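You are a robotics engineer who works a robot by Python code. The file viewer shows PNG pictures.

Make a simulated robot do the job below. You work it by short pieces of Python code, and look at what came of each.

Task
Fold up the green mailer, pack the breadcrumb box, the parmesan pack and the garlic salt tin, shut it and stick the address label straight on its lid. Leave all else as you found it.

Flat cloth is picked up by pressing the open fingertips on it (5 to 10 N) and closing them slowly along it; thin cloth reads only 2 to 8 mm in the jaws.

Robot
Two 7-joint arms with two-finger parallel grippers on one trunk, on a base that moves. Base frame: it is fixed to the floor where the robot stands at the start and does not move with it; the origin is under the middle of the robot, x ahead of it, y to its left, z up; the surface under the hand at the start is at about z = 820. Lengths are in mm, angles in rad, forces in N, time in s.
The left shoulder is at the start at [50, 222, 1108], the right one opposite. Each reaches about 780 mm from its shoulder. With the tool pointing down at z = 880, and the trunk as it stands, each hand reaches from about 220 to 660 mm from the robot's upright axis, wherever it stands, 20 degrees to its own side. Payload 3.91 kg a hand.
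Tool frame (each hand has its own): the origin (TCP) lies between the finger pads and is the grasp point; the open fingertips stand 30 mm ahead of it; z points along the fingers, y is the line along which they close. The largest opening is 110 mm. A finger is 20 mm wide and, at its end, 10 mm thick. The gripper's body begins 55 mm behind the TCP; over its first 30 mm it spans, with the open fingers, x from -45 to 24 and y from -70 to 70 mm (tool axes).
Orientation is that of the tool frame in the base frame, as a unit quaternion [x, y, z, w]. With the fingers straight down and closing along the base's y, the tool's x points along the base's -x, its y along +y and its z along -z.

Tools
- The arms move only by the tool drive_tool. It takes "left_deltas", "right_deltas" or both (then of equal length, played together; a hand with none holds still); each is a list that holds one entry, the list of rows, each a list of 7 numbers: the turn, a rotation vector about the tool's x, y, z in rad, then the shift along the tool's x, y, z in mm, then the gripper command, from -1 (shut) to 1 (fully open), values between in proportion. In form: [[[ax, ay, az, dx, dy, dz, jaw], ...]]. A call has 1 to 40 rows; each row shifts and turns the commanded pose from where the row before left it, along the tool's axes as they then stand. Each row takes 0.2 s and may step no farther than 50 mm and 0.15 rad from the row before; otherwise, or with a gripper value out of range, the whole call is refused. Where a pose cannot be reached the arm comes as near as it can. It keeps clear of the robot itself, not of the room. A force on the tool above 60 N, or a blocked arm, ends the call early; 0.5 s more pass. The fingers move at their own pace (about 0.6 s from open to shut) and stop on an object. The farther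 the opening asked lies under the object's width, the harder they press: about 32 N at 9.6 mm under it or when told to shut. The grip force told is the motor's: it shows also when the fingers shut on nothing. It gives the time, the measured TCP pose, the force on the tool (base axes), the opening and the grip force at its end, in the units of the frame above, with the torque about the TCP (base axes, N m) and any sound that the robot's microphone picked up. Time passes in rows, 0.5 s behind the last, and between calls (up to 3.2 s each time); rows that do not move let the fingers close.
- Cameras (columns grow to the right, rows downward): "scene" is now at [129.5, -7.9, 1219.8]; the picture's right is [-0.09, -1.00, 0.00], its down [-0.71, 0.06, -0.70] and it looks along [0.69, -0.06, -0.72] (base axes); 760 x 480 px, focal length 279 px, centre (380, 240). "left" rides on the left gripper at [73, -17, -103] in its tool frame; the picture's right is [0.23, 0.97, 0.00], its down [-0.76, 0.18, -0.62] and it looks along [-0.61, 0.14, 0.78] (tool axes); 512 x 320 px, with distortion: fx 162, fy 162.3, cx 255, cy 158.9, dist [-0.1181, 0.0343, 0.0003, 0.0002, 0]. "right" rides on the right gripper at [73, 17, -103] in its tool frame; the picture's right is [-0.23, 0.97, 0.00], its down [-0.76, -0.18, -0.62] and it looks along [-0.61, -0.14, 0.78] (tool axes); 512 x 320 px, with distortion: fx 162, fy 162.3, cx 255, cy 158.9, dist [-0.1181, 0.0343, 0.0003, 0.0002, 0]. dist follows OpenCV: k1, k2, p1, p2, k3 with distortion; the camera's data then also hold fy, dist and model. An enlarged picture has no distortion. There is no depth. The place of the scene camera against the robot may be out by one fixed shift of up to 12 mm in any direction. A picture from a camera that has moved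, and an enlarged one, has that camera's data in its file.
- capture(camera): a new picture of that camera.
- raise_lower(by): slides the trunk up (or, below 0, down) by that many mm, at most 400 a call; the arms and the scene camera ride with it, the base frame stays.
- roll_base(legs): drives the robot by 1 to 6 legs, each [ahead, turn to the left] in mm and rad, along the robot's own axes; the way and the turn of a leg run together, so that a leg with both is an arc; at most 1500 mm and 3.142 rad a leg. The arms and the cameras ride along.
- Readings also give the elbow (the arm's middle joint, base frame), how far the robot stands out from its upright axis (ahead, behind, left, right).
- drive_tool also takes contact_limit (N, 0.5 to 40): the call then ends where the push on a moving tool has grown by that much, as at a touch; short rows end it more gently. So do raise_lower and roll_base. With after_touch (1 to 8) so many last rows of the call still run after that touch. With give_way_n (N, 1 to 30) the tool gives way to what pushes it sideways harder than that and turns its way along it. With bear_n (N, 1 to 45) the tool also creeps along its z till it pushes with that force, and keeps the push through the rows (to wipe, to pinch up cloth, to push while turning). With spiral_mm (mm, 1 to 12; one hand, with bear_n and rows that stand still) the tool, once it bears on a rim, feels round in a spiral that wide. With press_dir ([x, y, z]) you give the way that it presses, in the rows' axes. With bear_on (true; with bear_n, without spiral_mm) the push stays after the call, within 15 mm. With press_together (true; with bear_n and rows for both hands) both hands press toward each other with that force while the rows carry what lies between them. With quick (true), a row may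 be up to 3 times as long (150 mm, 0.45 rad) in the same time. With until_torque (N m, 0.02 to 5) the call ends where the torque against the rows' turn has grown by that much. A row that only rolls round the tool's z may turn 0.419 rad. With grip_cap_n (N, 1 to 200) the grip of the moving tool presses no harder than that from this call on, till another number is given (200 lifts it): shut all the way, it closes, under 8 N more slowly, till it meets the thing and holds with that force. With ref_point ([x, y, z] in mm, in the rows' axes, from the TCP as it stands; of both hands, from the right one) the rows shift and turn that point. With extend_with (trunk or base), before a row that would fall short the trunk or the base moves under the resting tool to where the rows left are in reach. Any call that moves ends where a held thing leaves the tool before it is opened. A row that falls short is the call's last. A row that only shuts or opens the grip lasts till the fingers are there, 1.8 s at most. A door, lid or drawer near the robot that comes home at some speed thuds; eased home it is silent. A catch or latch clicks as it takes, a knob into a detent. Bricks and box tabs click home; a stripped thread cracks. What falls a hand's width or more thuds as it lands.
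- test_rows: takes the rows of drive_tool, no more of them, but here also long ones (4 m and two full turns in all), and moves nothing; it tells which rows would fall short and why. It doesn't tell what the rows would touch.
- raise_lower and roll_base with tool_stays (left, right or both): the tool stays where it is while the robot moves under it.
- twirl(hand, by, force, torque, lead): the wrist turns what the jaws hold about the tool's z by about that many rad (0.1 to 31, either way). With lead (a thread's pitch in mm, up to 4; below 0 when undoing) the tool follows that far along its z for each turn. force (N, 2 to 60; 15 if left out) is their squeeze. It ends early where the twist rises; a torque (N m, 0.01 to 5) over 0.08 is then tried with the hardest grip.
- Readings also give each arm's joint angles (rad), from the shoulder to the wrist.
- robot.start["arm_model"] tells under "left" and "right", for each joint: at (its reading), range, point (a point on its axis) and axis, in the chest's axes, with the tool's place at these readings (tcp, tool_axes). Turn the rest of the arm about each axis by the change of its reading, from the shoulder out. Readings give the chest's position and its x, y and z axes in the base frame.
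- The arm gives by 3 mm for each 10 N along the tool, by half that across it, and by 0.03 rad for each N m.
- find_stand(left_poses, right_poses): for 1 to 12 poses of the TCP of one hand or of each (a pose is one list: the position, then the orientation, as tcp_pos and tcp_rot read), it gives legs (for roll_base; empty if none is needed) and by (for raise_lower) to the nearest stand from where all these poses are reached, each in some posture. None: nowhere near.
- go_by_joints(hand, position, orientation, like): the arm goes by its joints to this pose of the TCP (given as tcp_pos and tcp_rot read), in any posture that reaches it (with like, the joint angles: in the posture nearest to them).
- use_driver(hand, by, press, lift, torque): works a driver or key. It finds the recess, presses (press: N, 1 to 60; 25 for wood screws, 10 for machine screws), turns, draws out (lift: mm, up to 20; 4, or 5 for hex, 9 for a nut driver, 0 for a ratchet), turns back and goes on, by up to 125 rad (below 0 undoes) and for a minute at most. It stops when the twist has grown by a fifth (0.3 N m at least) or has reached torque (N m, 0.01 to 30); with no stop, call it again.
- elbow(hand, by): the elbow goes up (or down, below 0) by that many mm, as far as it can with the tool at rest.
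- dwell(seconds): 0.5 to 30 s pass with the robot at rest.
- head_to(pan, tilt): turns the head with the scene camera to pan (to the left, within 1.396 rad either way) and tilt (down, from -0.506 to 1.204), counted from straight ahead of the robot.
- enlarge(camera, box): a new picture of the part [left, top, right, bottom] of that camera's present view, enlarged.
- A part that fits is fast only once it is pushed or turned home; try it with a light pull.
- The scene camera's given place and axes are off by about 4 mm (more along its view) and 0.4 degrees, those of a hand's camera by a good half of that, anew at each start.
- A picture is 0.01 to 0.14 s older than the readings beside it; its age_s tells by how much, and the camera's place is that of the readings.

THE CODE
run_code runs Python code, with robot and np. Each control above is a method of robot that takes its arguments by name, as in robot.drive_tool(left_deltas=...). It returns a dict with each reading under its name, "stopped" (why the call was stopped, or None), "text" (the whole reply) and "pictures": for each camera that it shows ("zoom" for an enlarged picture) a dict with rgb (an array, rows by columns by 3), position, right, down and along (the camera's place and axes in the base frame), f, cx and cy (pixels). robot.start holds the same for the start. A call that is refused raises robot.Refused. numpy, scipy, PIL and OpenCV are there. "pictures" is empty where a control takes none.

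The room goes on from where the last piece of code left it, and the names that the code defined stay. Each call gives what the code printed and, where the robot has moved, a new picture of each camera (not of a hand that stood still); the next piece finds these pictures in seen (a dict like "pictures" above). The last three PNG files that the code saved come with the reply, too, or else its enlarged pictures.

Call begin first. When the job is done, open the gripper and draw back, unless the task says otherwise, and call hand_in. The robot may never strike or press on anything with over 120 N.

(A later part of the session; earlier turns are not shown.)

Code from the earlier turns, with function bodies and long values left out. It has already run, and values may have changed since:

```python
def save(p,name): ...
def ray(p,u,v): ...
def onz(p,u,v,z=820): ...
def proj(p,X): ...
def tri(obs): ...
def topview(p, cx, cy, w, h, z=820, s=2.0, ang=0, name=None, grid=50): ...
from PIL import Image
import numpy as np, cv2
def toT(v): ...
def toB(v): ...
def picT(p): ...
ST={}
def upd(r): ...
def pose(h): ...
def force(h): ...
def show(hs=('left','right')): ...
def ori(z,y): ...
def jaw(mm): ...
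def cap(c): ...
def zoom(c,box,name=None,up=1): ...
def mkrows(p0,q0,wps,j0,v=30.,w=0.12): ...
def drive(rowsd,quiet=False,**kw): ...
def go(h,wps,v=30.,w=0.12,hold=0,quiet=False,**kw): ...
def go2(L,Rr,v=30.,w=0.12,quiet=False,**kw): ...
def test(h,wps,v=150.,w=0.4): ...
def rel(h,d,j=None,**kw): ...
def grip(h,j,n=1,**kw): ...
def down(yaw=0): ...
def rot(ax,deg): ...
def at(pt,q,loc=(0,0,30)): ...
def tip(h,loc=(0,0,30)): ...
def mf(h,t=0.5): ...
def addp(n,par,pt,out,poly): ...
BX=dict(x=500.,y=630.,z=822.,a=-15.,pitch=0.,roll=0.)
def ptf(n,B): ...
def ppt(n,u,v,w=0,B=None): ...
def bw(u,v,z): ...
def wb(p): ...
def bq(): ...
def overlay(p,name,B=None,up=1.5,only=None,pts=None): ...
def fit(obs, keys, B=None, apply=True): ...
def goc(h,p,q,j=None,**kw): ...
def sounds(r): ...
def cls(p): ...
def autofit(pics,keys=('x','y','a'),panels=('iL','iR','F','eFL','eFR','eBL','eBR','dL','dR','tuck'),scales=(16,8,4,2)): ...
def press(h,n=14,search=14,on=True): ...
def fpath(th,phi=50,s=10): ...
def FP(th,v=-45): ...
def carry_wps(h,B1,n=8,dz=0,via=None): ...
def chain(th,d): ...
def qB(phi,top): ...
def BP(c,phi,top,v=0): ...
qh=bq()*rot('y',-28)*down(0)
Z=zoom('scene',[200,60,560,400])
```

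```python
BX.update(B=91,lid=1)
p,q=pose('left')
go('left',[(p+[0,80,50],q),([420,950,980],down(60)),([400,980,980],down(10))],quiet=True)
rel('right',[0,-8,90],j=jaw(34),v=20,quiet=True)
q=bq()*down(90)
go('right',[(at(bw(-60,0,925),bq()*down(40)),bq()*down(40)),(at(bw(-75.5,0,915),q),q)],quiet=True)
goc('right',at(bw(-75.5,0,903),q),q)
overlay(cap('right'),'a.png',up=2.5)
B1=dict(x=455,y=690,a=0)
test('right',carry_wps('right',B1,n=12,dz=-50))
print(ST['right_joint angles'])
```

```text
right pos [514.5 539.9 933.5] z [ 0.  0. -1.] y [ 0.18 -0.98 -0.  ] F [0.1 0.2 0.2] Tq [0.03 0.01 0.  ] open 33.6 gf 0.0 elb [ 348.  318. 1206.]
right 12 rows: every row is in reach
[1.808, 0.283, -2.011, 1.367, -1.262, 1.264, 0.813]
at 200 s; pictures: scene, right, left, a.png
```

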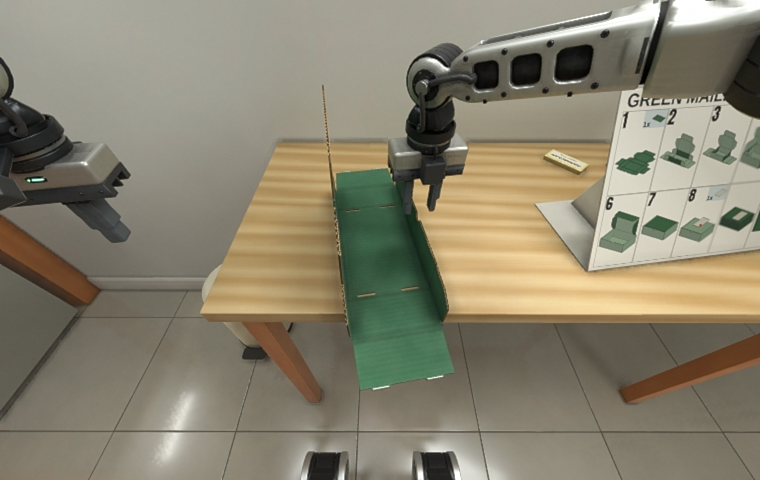

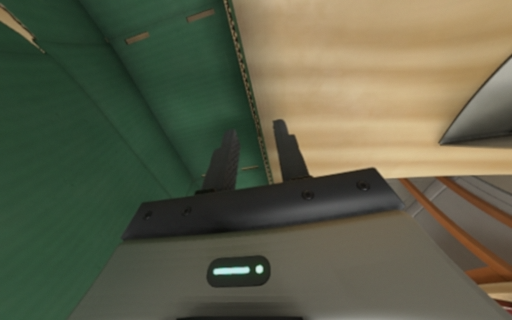

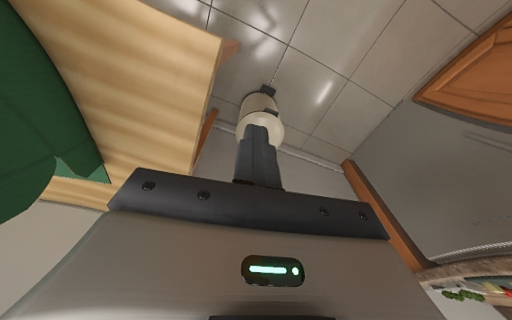

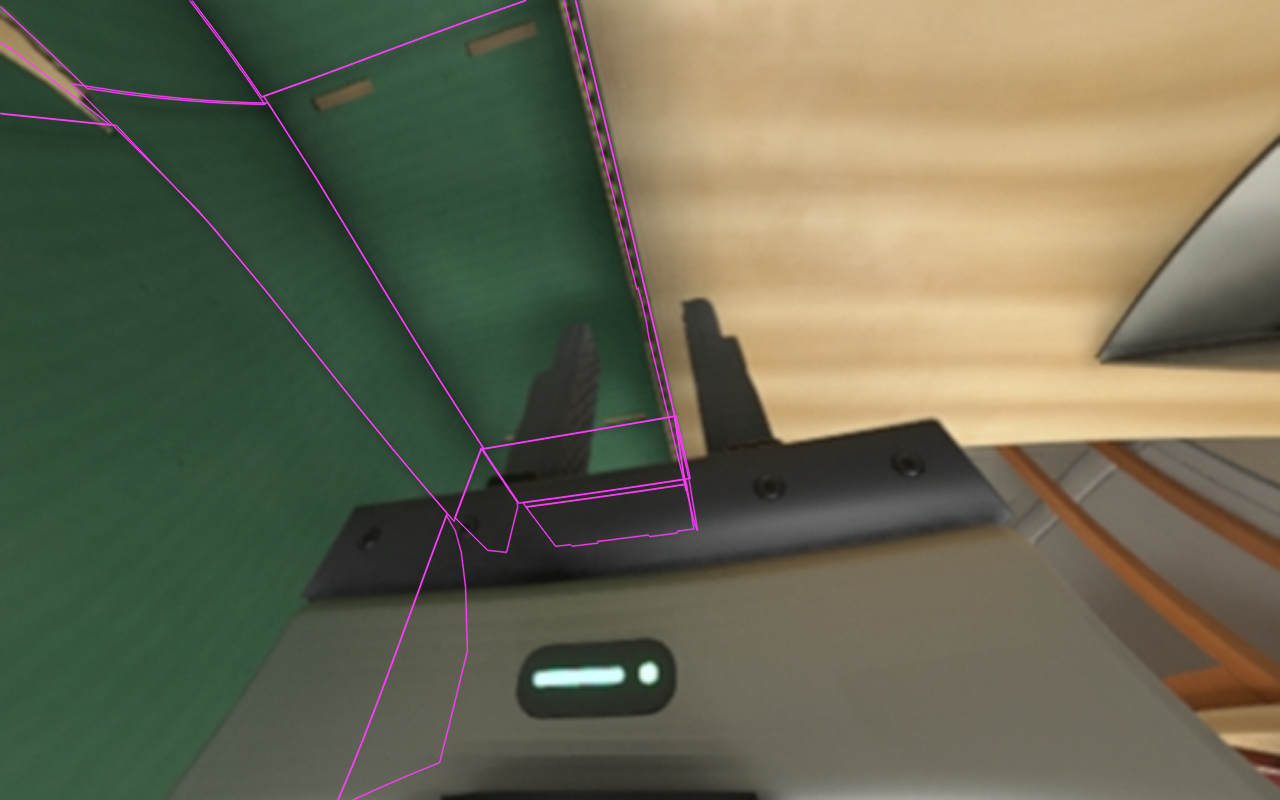

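```python
q=bq()*down(90)
go('right',(at(bw(-75.0,0,850),q),q),v=12,quiet=True)
grip('right',-1.0,grip_cap_n=14)
w=carry_wps('right',B1,n=12,dz=3)
r=go('right',w,v=10,w=0.06); 
if not r['stopped']: BX.update(B1)
rel('right',[0,0,-3],quiet=True)
grip('right',jaw(30),n=2,quiet=True)
rel('right',[0,0,58],v=20,quiet=True)
Ra=cap('right'); overlay(Ra,'b.png',up=2.5)
Z=zoom('scene',[140,60,520,360]); overlay(Z,'a.png');
```

```text
right pos [516.8 536.9 879.9] z [-0.  0. -1.] y [ 0.17 -0.99 -0.  ] F [ 0.9  0.5 -0.1] Tq [ 0.01 -0.02  0.  ] open 2.9 gf 12.9 elb [ 353.  325. 1178.]
right pos [373.8 689.2 883.6] z [ 0.01 -0.   -1.  ] y [-1.   -0.   -0.01] F [0.4 0.3 0. ] Tq [-0.01 -0.04  0.06] open 3.0 gf 13.1 elb [ 325.  471. 1252.]
at 214 s; pictures: scene, right, b.png, a.png
```

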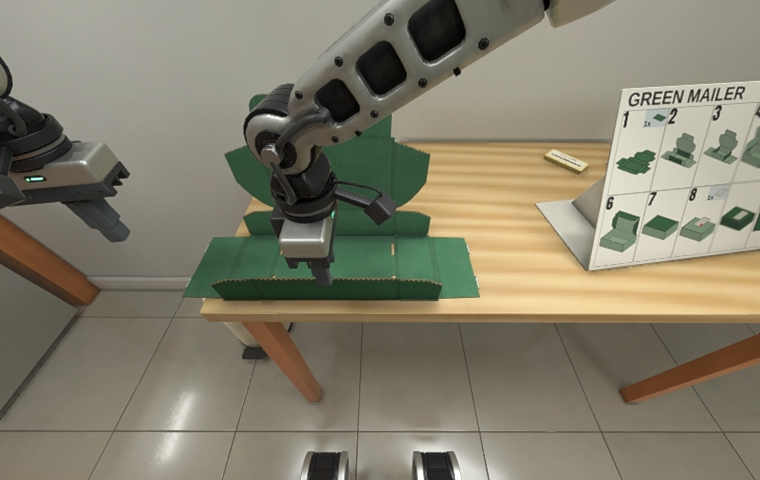

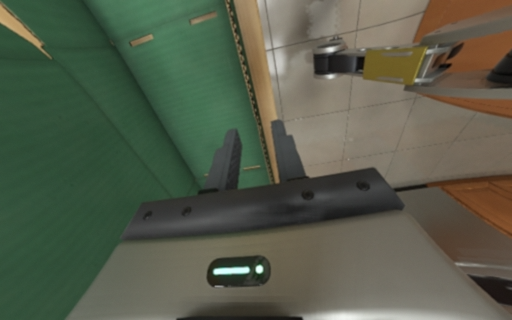

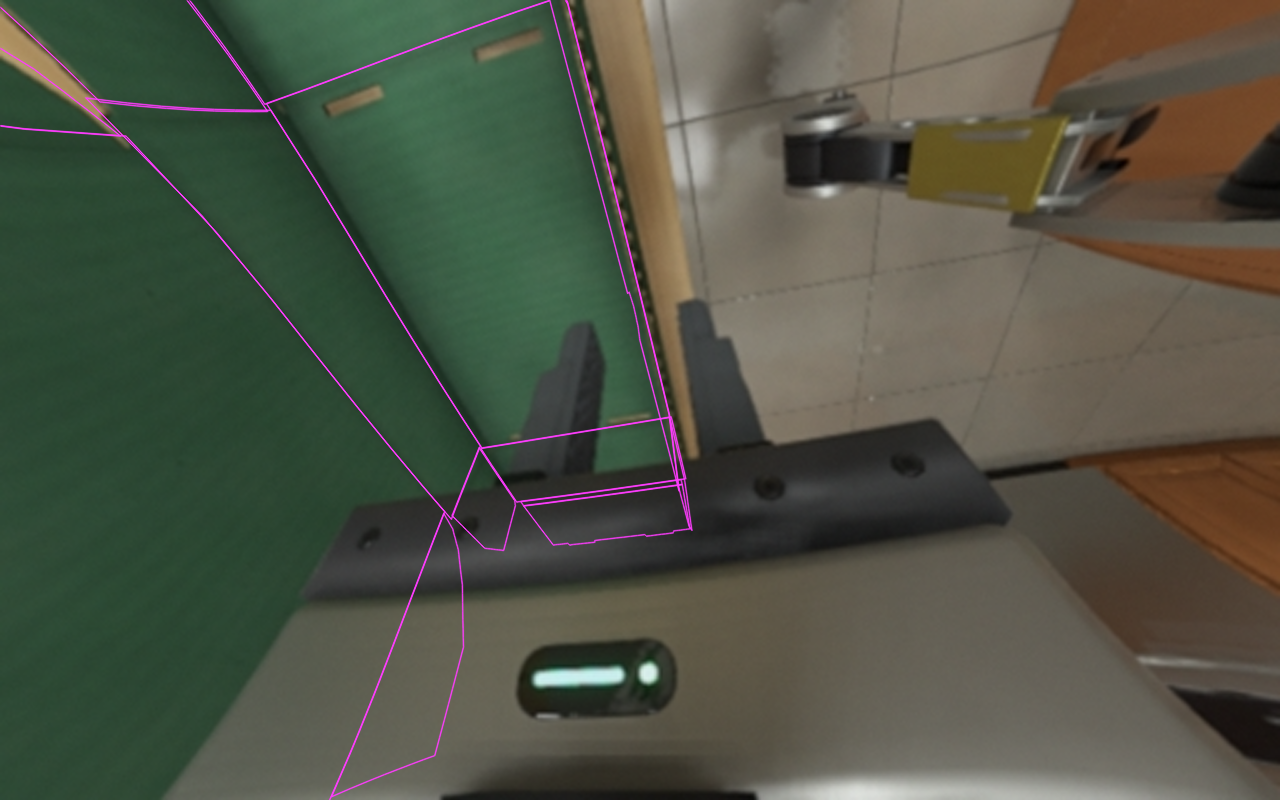

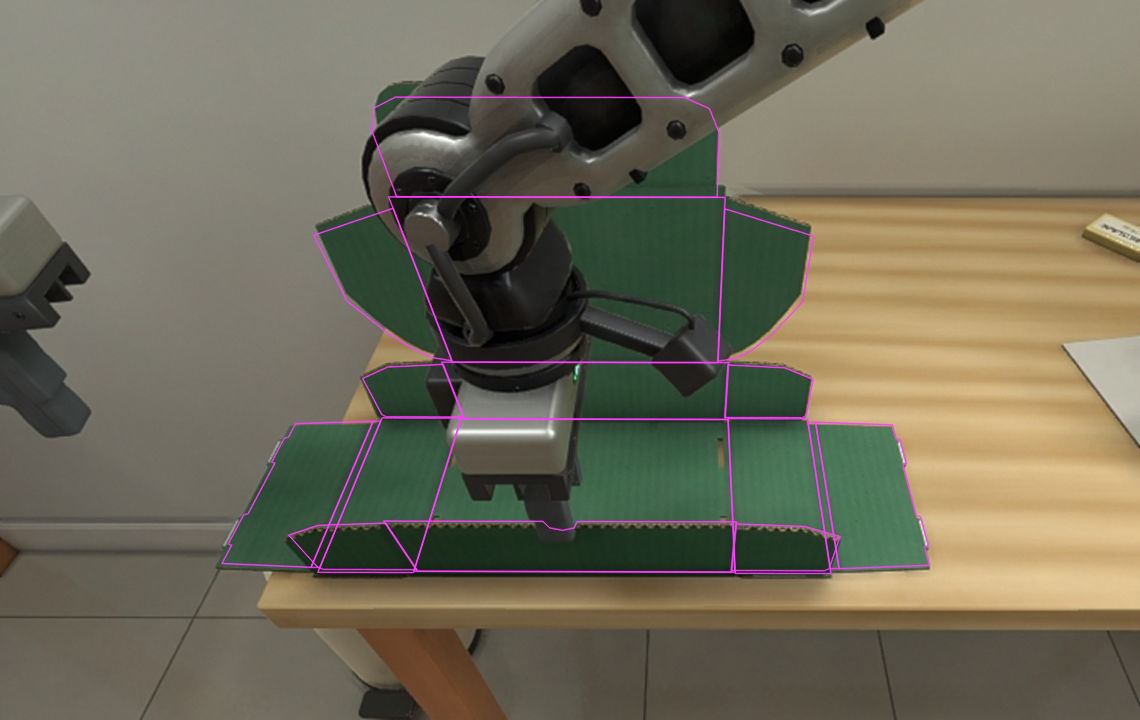

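```python
k=1/2.5
fit([(Ra,np.array([354,100])*k,'base',39,-109.5,1.5),(Ra,np.array([508,45])*k,'base',-39,-109.5,1.5),(Ra,np.array([628,417])*k,'base',-39,109.5,1.5),(Z,np.array([218,568])/1.5,'iL',-68.5,257.5),(Z,np.array([290,424])/1.5,'iL',68.5,257.5),(Z,np.array([928,570])/1.5,'iR',-68.5,-257.5),(Z,np.array([893,424])/1.5,'iR',68.5,-257.5)],['x','y','a'])
def QH(s,tilt=15): # holder on side s (+1 left, -1 right), camera outward
    return bq()*rot('x',-s*tilt)*down(-90*s)
qh=QH(-1)
go('right',[(at(bw(-5,-50,915),qh),qh,jaw(70))],quiet=True)
goc('right',at(bw(-5,-50,835),qh),qh,v=15)
press('right',18)
def QS(s,tilt=50): return bq()*rot('x',-s*tilt)*down(0)
def supp(q,n,half=10):
    C=np.array([[a*10,b*half,30] for a in(-1,1) for b in(-1,1)],float); d=q.apply(C)@(-n)
    w=np.exp((d-d.max())/0.5); return (C*w[:,None]).sum(0)/w.sum()
def EP(s,fb,e,r=50,z=852,gap=0,tilt=50):
    # fb=-1 front, +1 back
    q=QS(s,tilt); t=np.radians(e)
    d=np.array([-fb*np.sin(t),s*np.cos(t)]); n=np.array([fb*np.cos(t),s*np.sin(t)])
    c=np.array([fb*74.5,s*113])+r*d+(1.5+gap)*n
    return (at(bw(c[0],c[1],z),q,supp(q,bq().apply([n[0],n[1],0]))),q)
w=[EP(1,-1,0,gap=14,z=930),EP(1,-1,0,gap=14)]
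test('left',w+[EP(1,-1,e) for e in(0,60,120)])
go('left',w[0],quiet=True); goc('left',*w[1],v=15)
print(ST['left_joint angles'])
```

```text
{'x': np.float64(450.0), 'y': np.float64(692.4), 'a': np.float64(-0.2)} res mm [3.3 2.7 3.  2.7 2.7 1.5 5.2]
right pos [445.6 634.  865.4] z [ 0.    0.26 -0.96] y [-1.  0.  0.] F [-1.4 -0.3  0.5] Tq [0.02 0.01 0.01] open 69.9 gf 0.0 elb [ 350.  370. 1217.]
touch at tip [445.1 642.5 826. ]
right pos [445.  634.5 854.5] z [ 0.    0.26 -0.96] y [-1.    0.01 -0.  ] F [-2.5 -1.4 17.1] Tq [-0.05  0.18  0.02] open 70.0 gf 0.2 elb [ 351.  370. 1210.]
left 7 rows: every row is in reach
left pos [349.5 878.8 870.1] z [ 0.   -0.77 -0.64] y [ 0.01  0.64 -0.77] F [0.1 0.3 1. ] Tq [-0.02 -0.01 -0.01] open 0.0 gf 13.7 elb [  77. 1107. 1036.]
[-0.014, 1.218, -0.237, 1.855, -1.107, 1.222, -3.019]
at 228 s; pictures: scene, right, left
```

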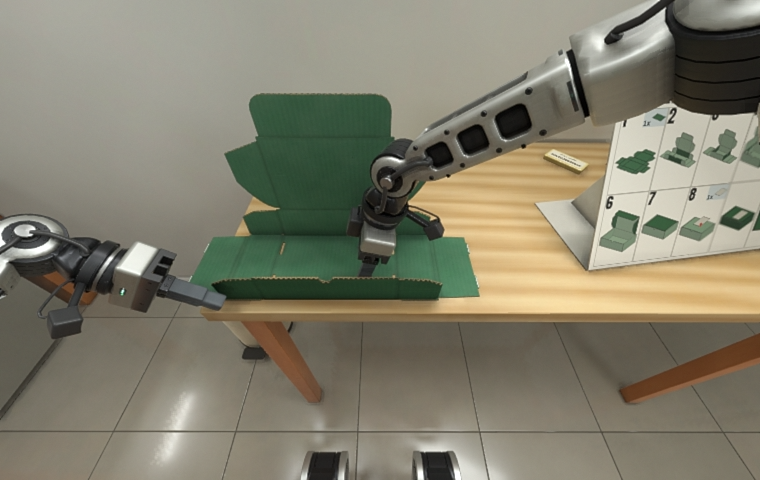

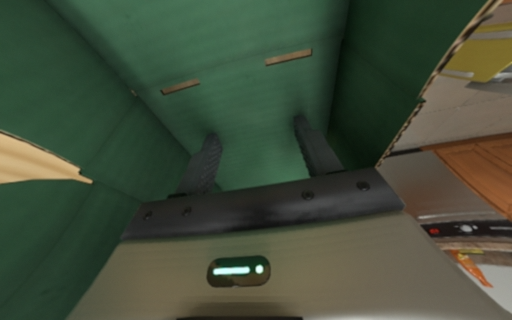

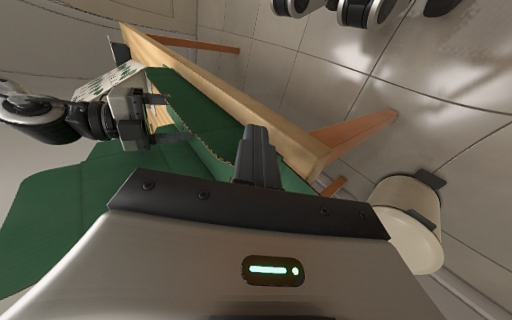

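```python
h='left'
for es in([0,15,30,45],[60,75,90],[105,120]):
    r=go(h,[EP(1,-1,e) for e in es],v=7,quiet=True); print(es[-1],mf(h,0.6).round(1),wb(tip(h)).round(1))
    if r['stopped']: show(); break
BX['eFL']=120
Z=zoom('scene',[170,170,400,330]); overlay(Z,'a.png')
go(h,[EP(1,-1,e) for e in(105,90,75,60)],v=8,quiet=True)
go(h,EP(1,-1,60,gap=15,z=925))
BX['eFL']=85
Z=zoom('scene',[170,170,400,330]); overlay(Z,'b.png'); overlay(cap(h),'c.png',up=2.5);
```

```text
45 [-1.   0.6 -1.5] [-52.7 157.9 844.4]
90 [0.8 0.  0.8] [-22.9 118.  843.4]
120 [0.9 1.3 0.7] [-19.1  96.3 845.8]
left pos [399.9 871.6 935.5] z [ 0.   -0.77 -0.64] y [ 0.    0.64 -0.77] F [-0.1 -1.2  0.1] Tq [0.01 0.   0.03] open 0.0 gf 13.3 elb [ 127. 1095. 1024.]
at 239 s; pictures: scene, left, a.png, b.png, c.png
```

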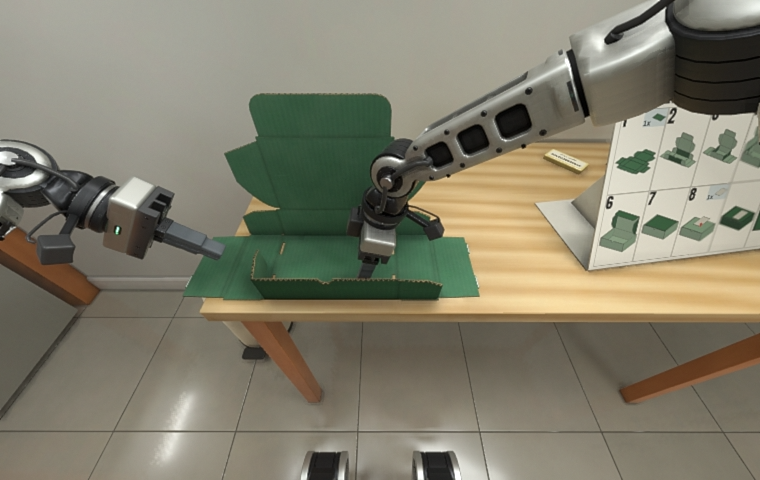

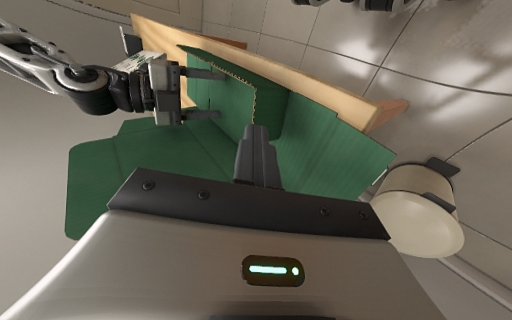

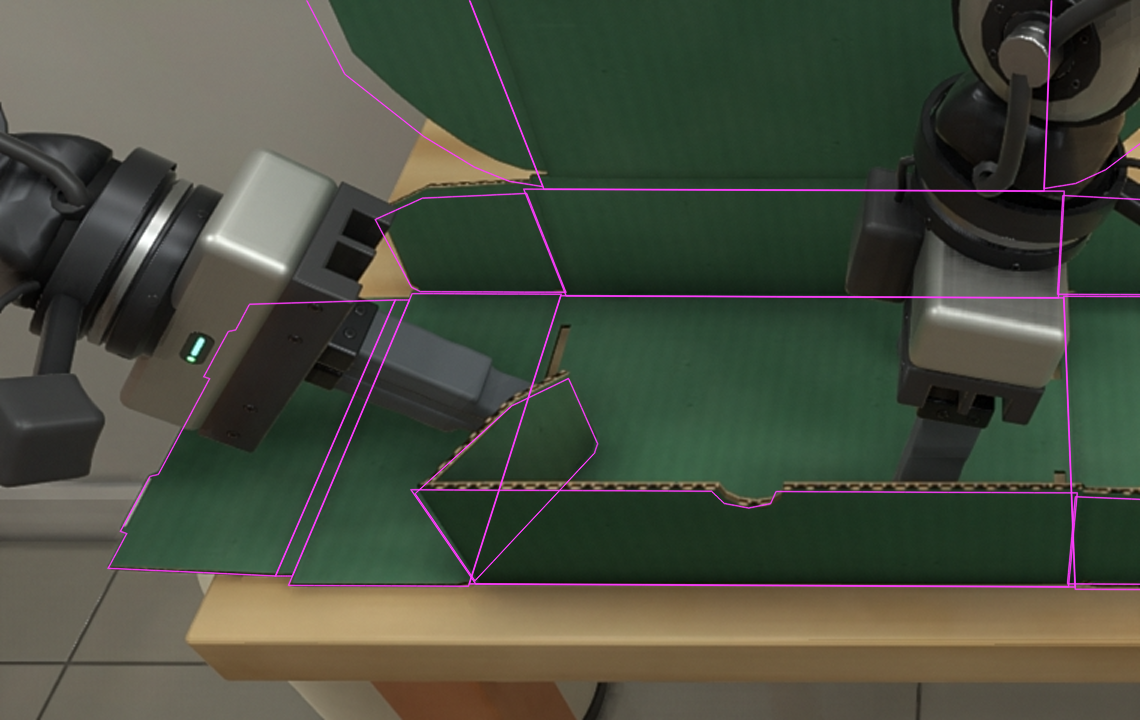

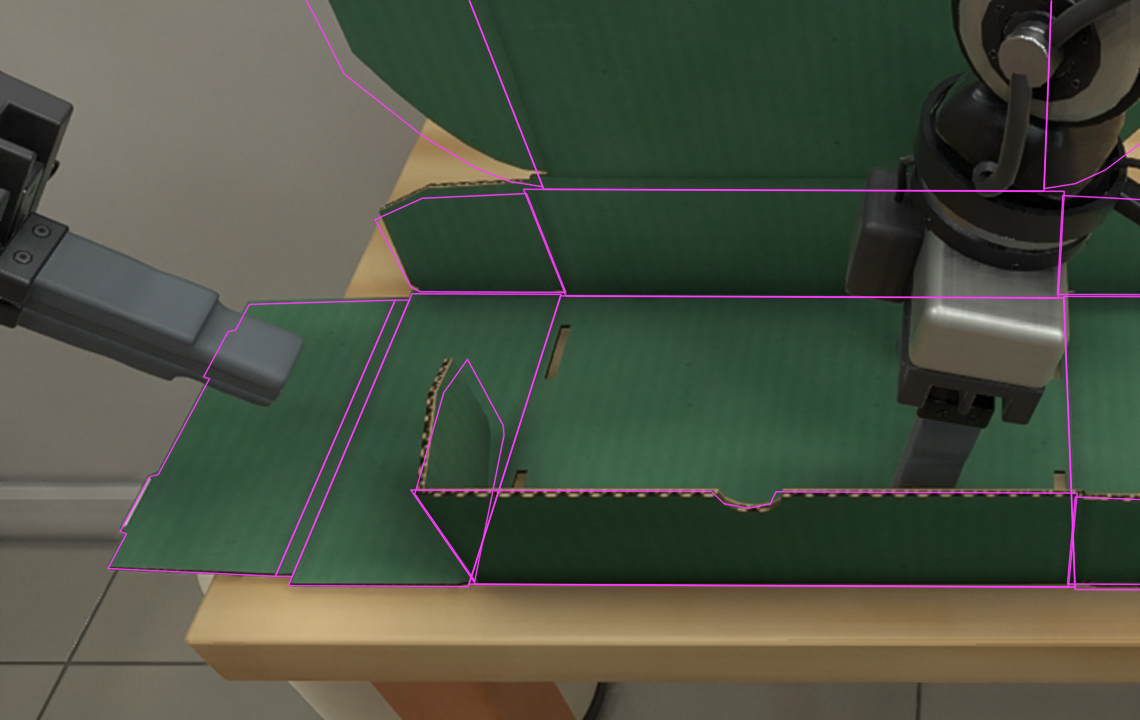

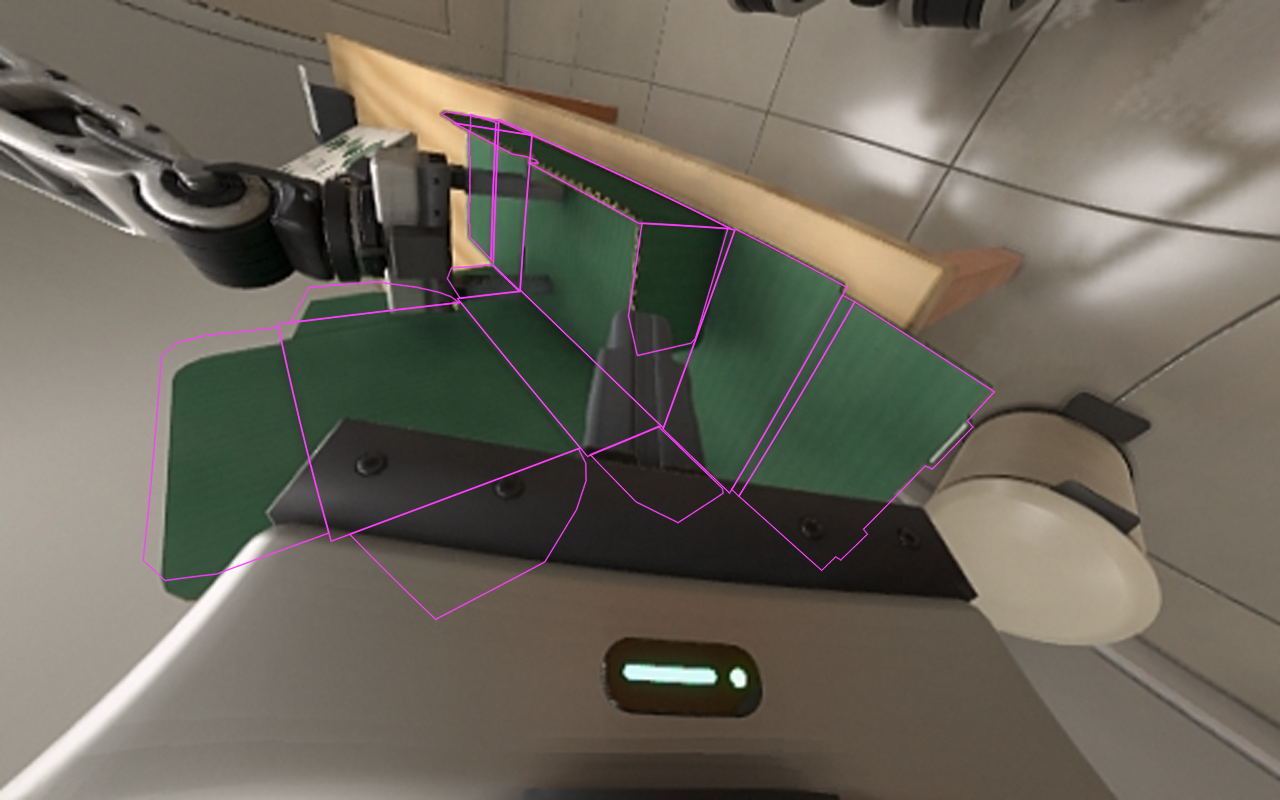

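```python
BX['eFL']=80
q=QS(1,50)
go('left',(at(bw(130,230,940),q),q))
La=cap('left'); upd(robot.dwell(seconds=25)); Lb=cap('left')
BX.update(B=87,lid=0)
overlay(La,'a.png',up=2.5); overlay(Lb,'b.png',up=2.5)
print(np.abs(La['rgb'].astype(int)-Lb['rgb']).mean())
Image.fromarray(np.clip(128+2*(La['rgb'].astype(int)-Lb['rgb']),0,255).astype(np.uint8)).resize((1024,640)).save('c.png')
```

```text
>> left hand out of reach, approached as far as the arm can: row 5 (row 5: joint 7 at its end (1 is at the shoulder); short by 9.0 mm and 0.0 rad)
left pos [521.  921.7 950.5] z [-0.   -0.77 -0.64] y [ 0.    0.64 -0.77] F [ 0.4 -0.3  0.3] Tq [-0.03  0.04 -0.01] open 0.0 gf 13.8 elb [ 249. 1011. 1006.]
2.42755126953125
at 266 s; pictures: scene, left, a.png, b.png, c.png
```

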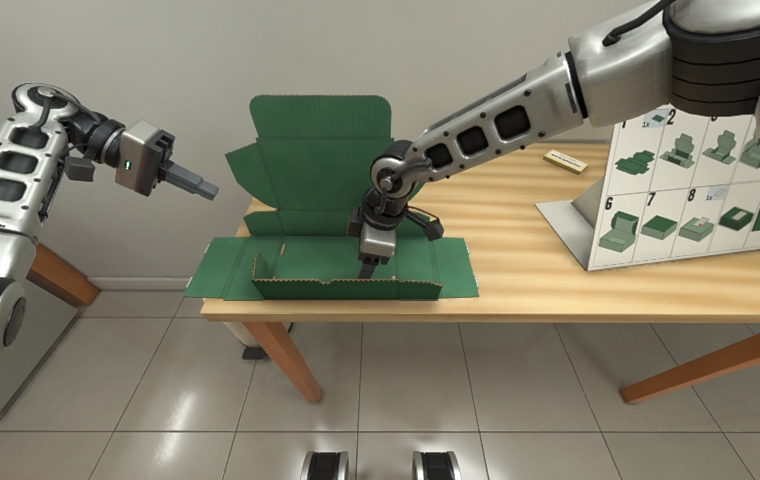

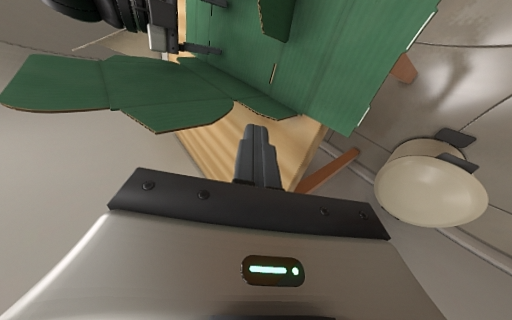

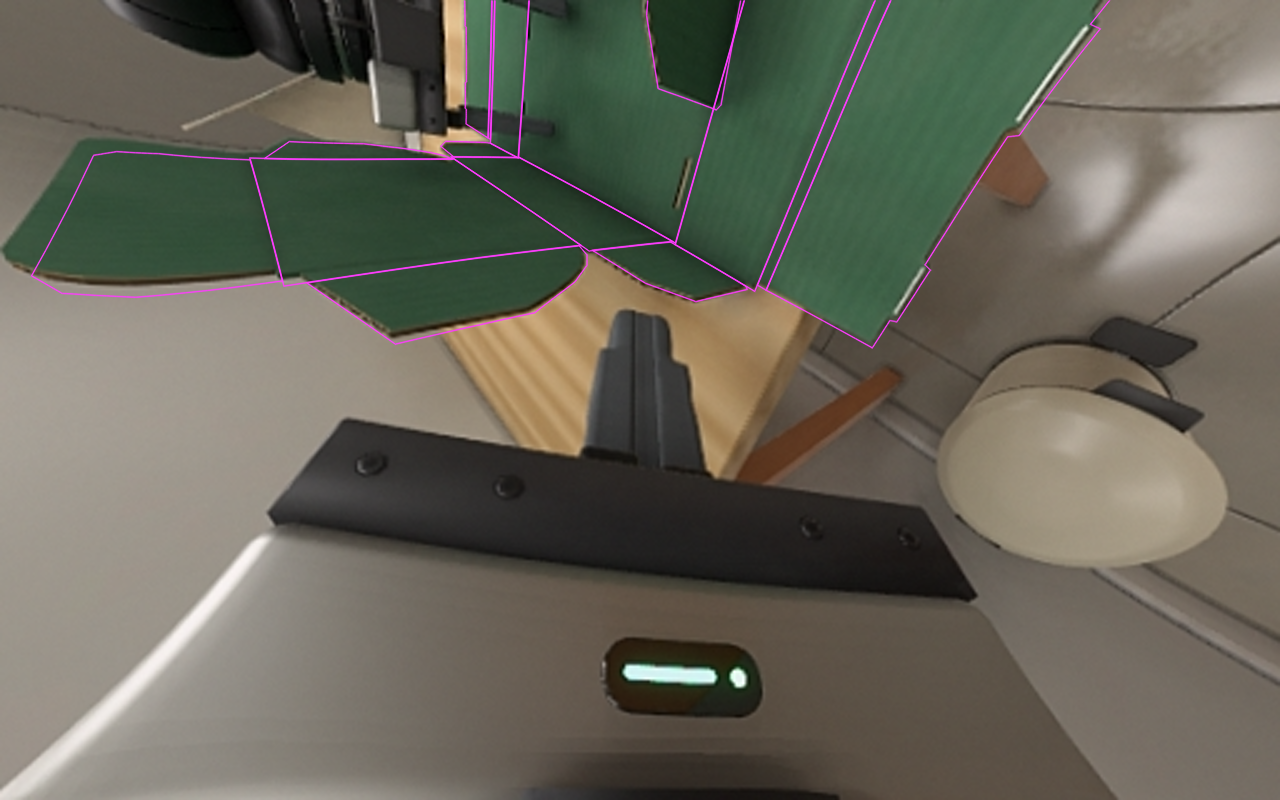

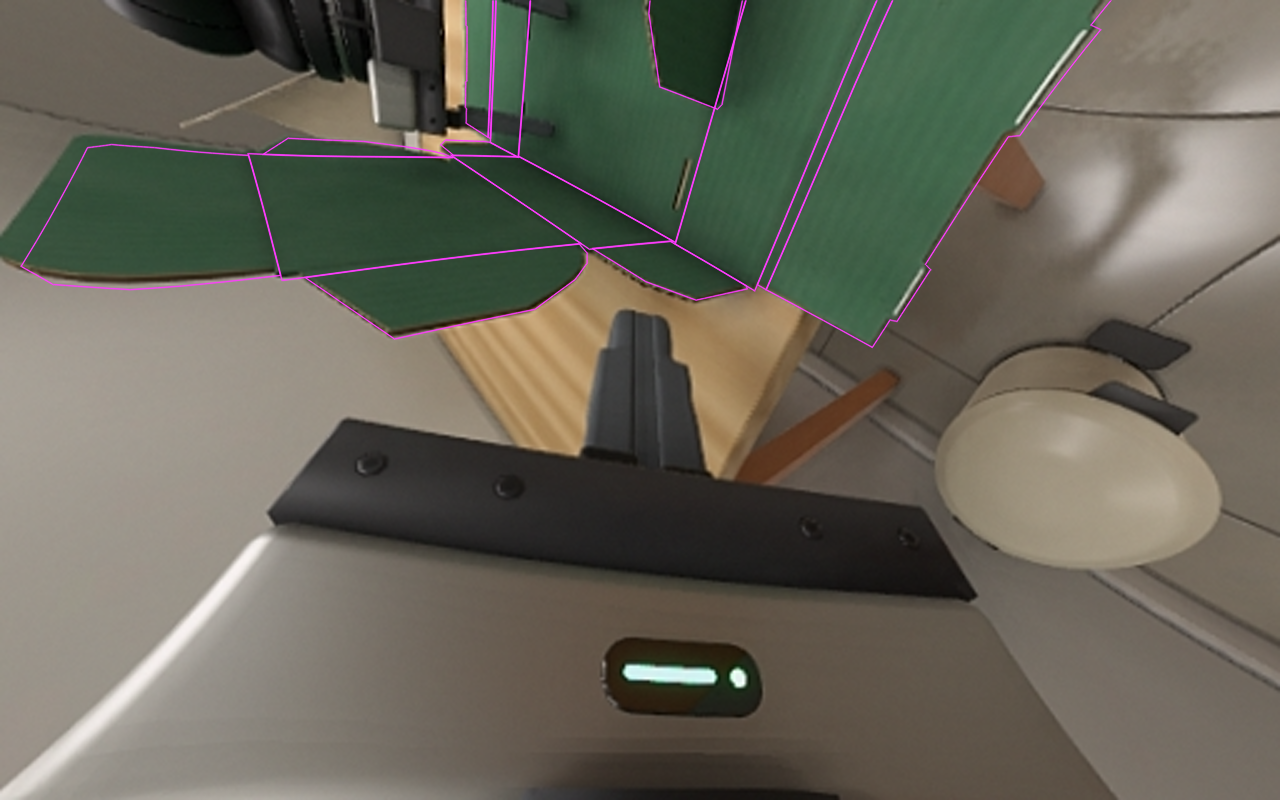

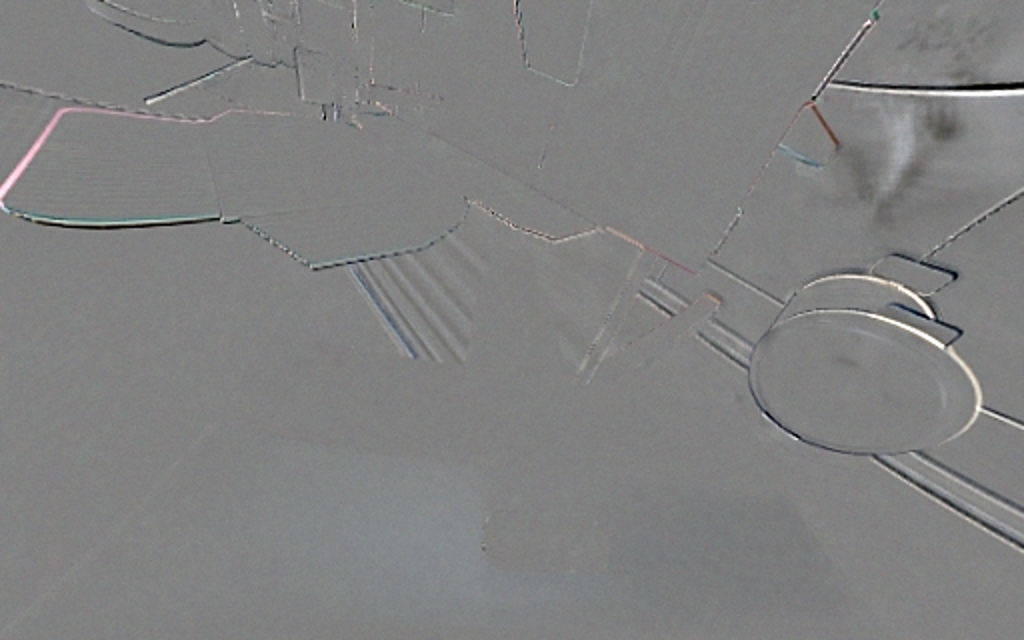

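```python
BX.update(B=86.5,lid=1)
ROLL={1:35,-1:0}
def QS(s,tilt=50,roll=None): return bq()*rot('x',-s*tilt)*down(s*(ROLL[s] if roll is None else roll))
w=[EP(1,1,0,r=85,gap=16,z=900),EP(1,1,0,r=70,gap=16,z=856),EP(1,1,0,gap=14,z=856)]
r=test('left',w+[EP(1,1,e,z=856) for e in range(0,125,15)],v=30,w=0.12)
if 'every row' in r['text']:
    go('left',w[:2],quiet=True); goc('left',*w[2],v=15)
print(ST['left_joint angles'])
```

```text
left 18 rows: every row is in reach
left pos [554.  876.6 876.1] z [ 0.   -0.76 -0.65] y [-0.57  0.53 -0.63] F [ 0.9 -0.3 -0.1] Tq [ 0.    0.   -0.02] open 0.0 gf 13.5 elb [267. 978. 995.]
[0.88, 0.562, -0.414, 0.848, -1.6, 1.695, -2.543]
at 270 s; pictures: scene, left
```

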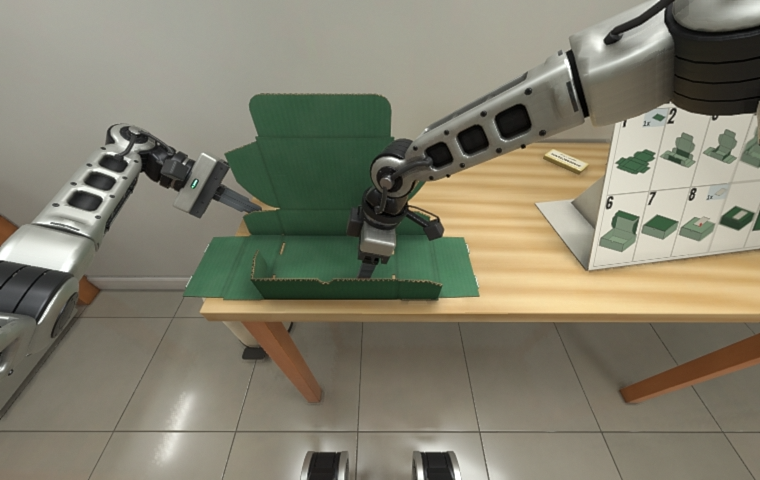

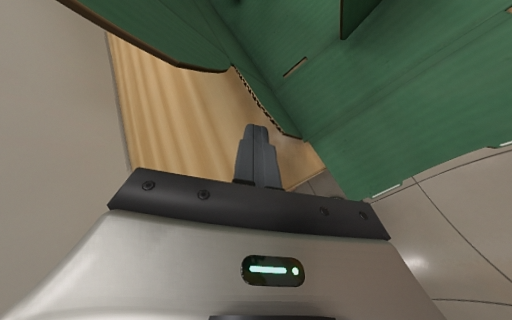

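```python
h='left'
for es in([0,15,30,45],[60,75,90],[105,115,123]):
    r=go(h,[EP(1,1,e,z=856) for e in es],v=7,quiet=True); print(es[-1],mf(h,0.6).round(1),wb(tip(h)).round(1))
    if r['stopped']: show(); break
go(h,[EP(1,1,e,z=856) for e in(105,90,75,65)],v=8,quiet=True)
q=QS(1,50)
go(h,(at(bw(30,200,910),q),q))
BX['eBL']=83
Z=zoom('scene',[170,170,400,330]); overlay(Z,'b.png'); overlay(cap(h),'c.png',up=2.5);
```

```text
45 [2.7 0.8 0.9] [ 51.6 151.4 857.5]
90 [-0.5  0.6 -0.7] [ 26.2 121.8 843.1]
123 [ 0.2  0.8 -0.2] [ 18.   90.  854.1]
left pos [480.  917.2 930.2] z [-0.   -0.77 -0.64] y [-0.57  0.53 -0.63] F [-0.9 -0.2  0.4] Tq [-0.03  0.03 -0.01] open 0.0 gf 13.6 elb [ 202. 1034.  985.]
at 281 s; pictures: scene, left, b.png, c.png
```

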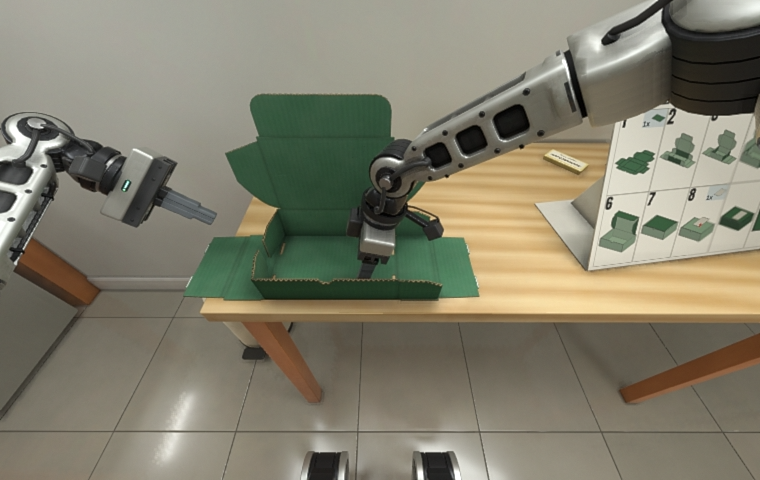

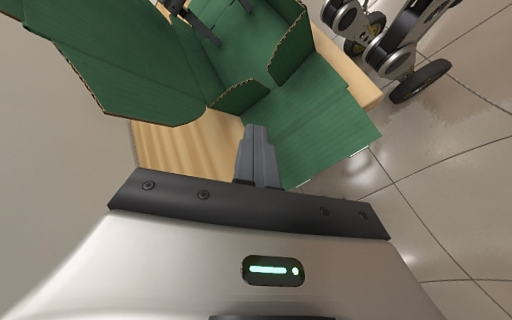

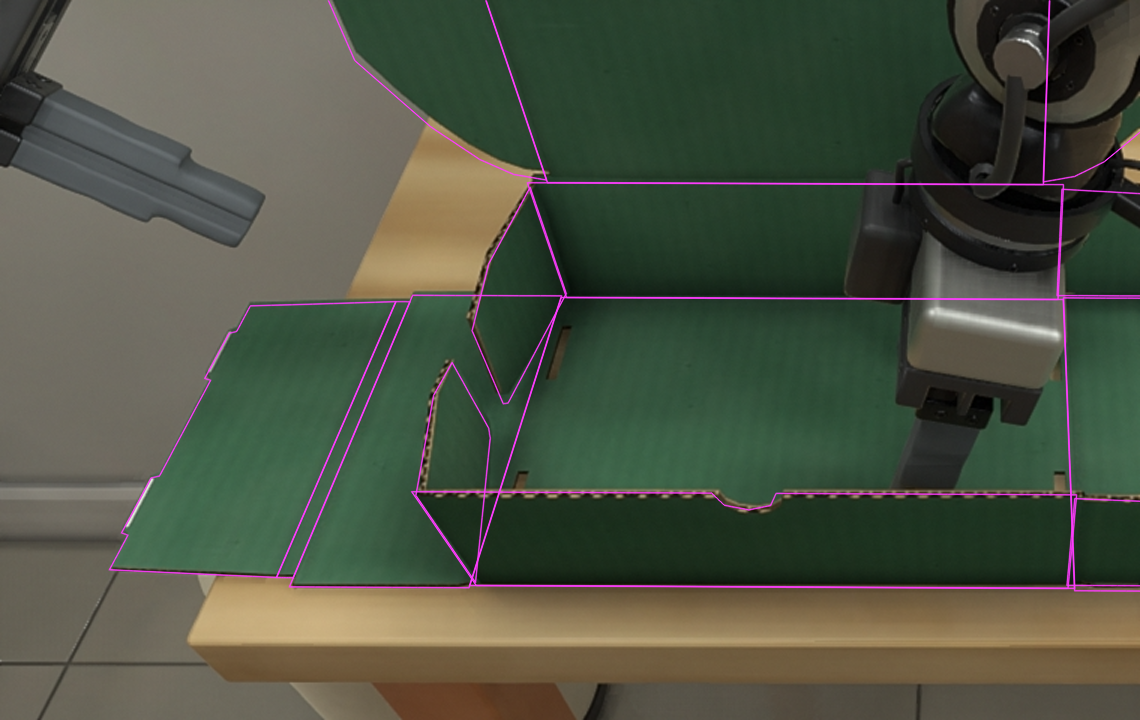

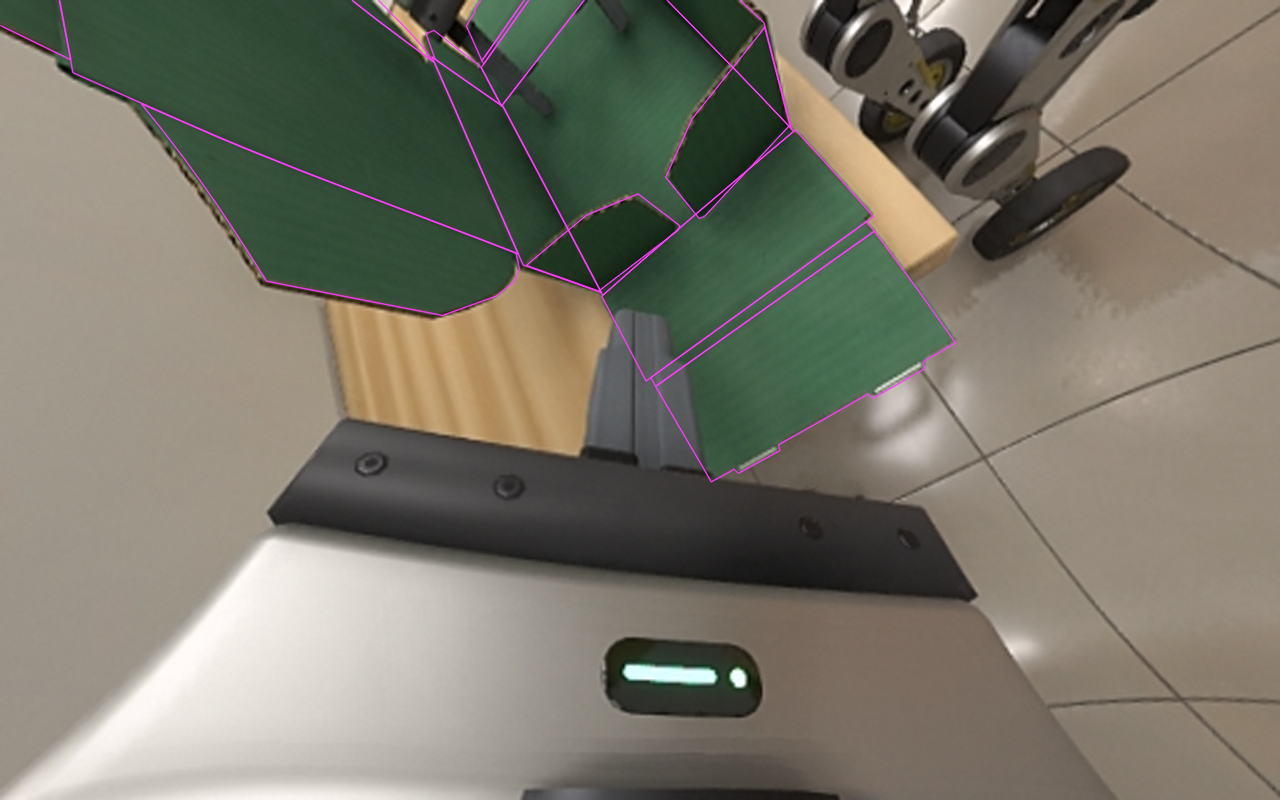

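```python
lib5 = r'''
def corners(s,o):
    ys=[-10,10] if o<1 else [-s*o/2,-s*(o/2+10)]
    return np.array([[a*10,y,30] for a in(-1,1) for y in ys],float)
def sidept(th,psi,r):
    t=np.radians(th); p=np.radians(psi)
    H=69*np.array([np.cos(t),np.sin(t)])+6.5*np.array([np.cos(t+p/2),np.sin(t+p/2)])
    d=np.array([np.cos(t+p),np.sin(t+p)]); n=np.array([d[1],-d[0]])
    return H+r*d+1.5*n,n
def SP(s,c,n,tilt,roll=0,o=0,u=0):
    q=QS(s,tilt,roll); C=corners(s,o); N=bq().apply([0,s*n[0],n[1]])
    d=q.apply(C)@(-N); w=np.exp((d-d.max())/0.7); loc=(C*w[:,None]).sum(0)/w.sum()
    loc2=loc.copy()
    P=at(bw(u,s*(116+c[0]),821.5+c[1]),q,loc)
    # keep the tip's middle on the line u
    t=wb(P+q.apply([0,0,30])); P=P+bq().apply([u-t[0],0,0])
    return (P,q,jaw(o))
def SS(s,th,psi,r,tilt,roll=0,o=0,u=0):
    c,n=sidept(th,psi,r); return SP(s,c,n,tilt,roll,o,u)
def PIN(s,psi,r,tilt,gap=0,u=0):
    # inner pad corner on the inner wall, outer pad on the outer wall
    c,n=sidept(90,psi,r); g=np.radians(tilt); o=(1.5+gap-c[0])/np.cos(g)
    q=QS(s,tilt,0); return (at(bw(u,s*(116+c[0]),821.5+c[1]),q,(0,-s*o/2,30)),q,jaw(o))
'''
open('/workdir/lib5.py','w').write(lib5); exec(lib5)
s=1
W0=[SP(s,(165,60),(0,-1),50,90),SP(s,(160,-18),(0,-1),50,90),SP(s,(127,-18),(0,-1),50,90)]
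W1=[SS(s,2,0,54,50,90),SS(s,15,13,52,50,90),SS(s,28,18,46,55,80),SS(s,40,18,40,55,70),SS(s,53,18,35,55,60),SS(s,65,17,32,55,50),SS(s,78,18,32,50,40),SS(s,90,20,35,45,30)]
W2=[SS(s,90,35,40,35,15),SS(s,90,50,42,25,0),SS(s,90,65,42,18,0)]
W3=[SS(s,90,68,44,18,0,o) for o in(12,24,36,48,58,68)]
W4=[PIN(s,80,48,20,8),PIN(s,95,48,20,3),PIN(s,110,50,20,0),PIN(s,130,50,10),PIN(s,150,50,0),PIN(s,170,50,0),PIN(s,180,50,0)]
for w in W0+W1+W2+W3+W4: print(wb(w[0]+w[1].apply([0,0,30])).round(1),round((w[2]+1)*55,1))
test('left',W0+W1+W2+W3+W4,v=60,w=0.35);
```

```text
[ -0.  287.4 873.8] 0.0
[ -0.  282.4 795.8] 0.0
[  0.  249.4 795.8] 0.0
[ -0.  251.9 816.9] 0.0
[ -0.  241.7 857.2] 0.0
[ -0.  221.8 880.4] 0.0
[ -0.  202.9 893.4] 0.0
[ -0.  181.2 903.8] 0.0
[ -0.  161.  910.2] 0.0
[ -0.  137.9 916.7] 0.0
[ -0.  114.  920.7] 0.0
[  0.  102.  923.5] 0.0
[  0.   91.1 920.3] 0.0
[  0.   84.  912.2] 0.0
[ -0.   84.8 909.7] 12.0
[ -0.   90.5 907.8] 24.0
[ -0.   96.2 905.9] 36.0
[ -0.  101.9 904.1] 48.0
[ -0.  106.7 902.5] 58.0
[ -0.  111.4 901. ] 68.0
[ -0.   95.2 894.2] 64.6
[ -0.   91.9 881.8] 60.9
[ -0.   90.3 868.7] 57.8
[  0.   94.2 858.1] 47.4
[  0.  100.5 849.6] 34.1
[  0.  108.4 842.1] 18.1
[ -0.  112.8 840.5] 9.5
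left 30 rows: every row is in reach
at 281 s; pictures: scene
```

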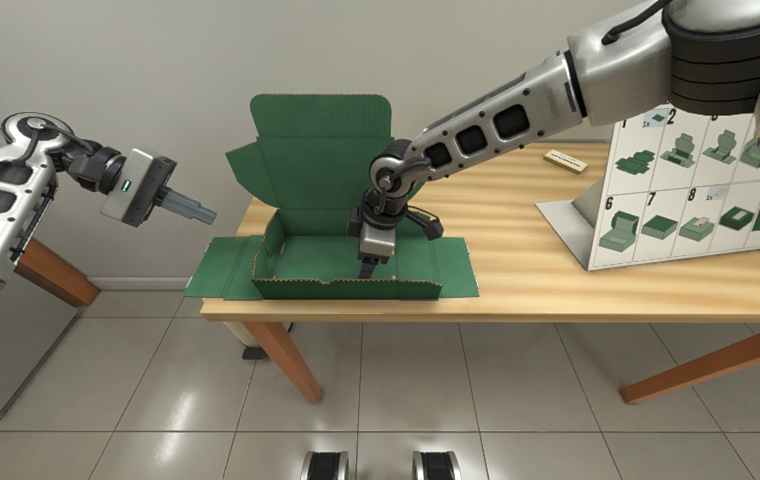

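```python
h='left'
go(h,W0[0],quiet=True); goc(h,*W0[1][:2]); go(h,W0[2],v=10,quiet=True)
for ws in(W1[:3],W1[3:6],W1[6:]):
    r=go(h,ws,v=7,w=0.08,quiet=True); print(mf(h,0.6).round(1),wb(tip(h)).round(1),force('right').round(1))
    if r['stopped']: show(); break
BX.update(oL=90,sL=10,iL=10,eFL=90,eBL=90)
Z=zoom('scene',[170,150,420,330]); overlay(Z,'b.png'); overlay(cap('right'),'c.png',up=2.5);
```

```text
left pos [450.5 997.4 814. ] z [-0.   -0.76 -0.64] y [-1.  0. -0.] F [ 0.2 -0.8 -0.1] Tq [0.04 0.04 0.  ] open 0.0 gf 12.9 elb [ 182. 1046.  981.]
[ 0.1  0.3 -0.4] [  1.6 223.6 880.2] [-2.1 -1.5 18.6]
[-0.1  0.7 -0.5] [ -2.6 160.  910. ] [-2.1 -0.9 17.8]
[ 0.6  1.3 -0.5] [  2.4 114.7 921.7] [-1.3 -2.1 17.2]
at 297 s; pictures: scene, left, b.png, c.png
```

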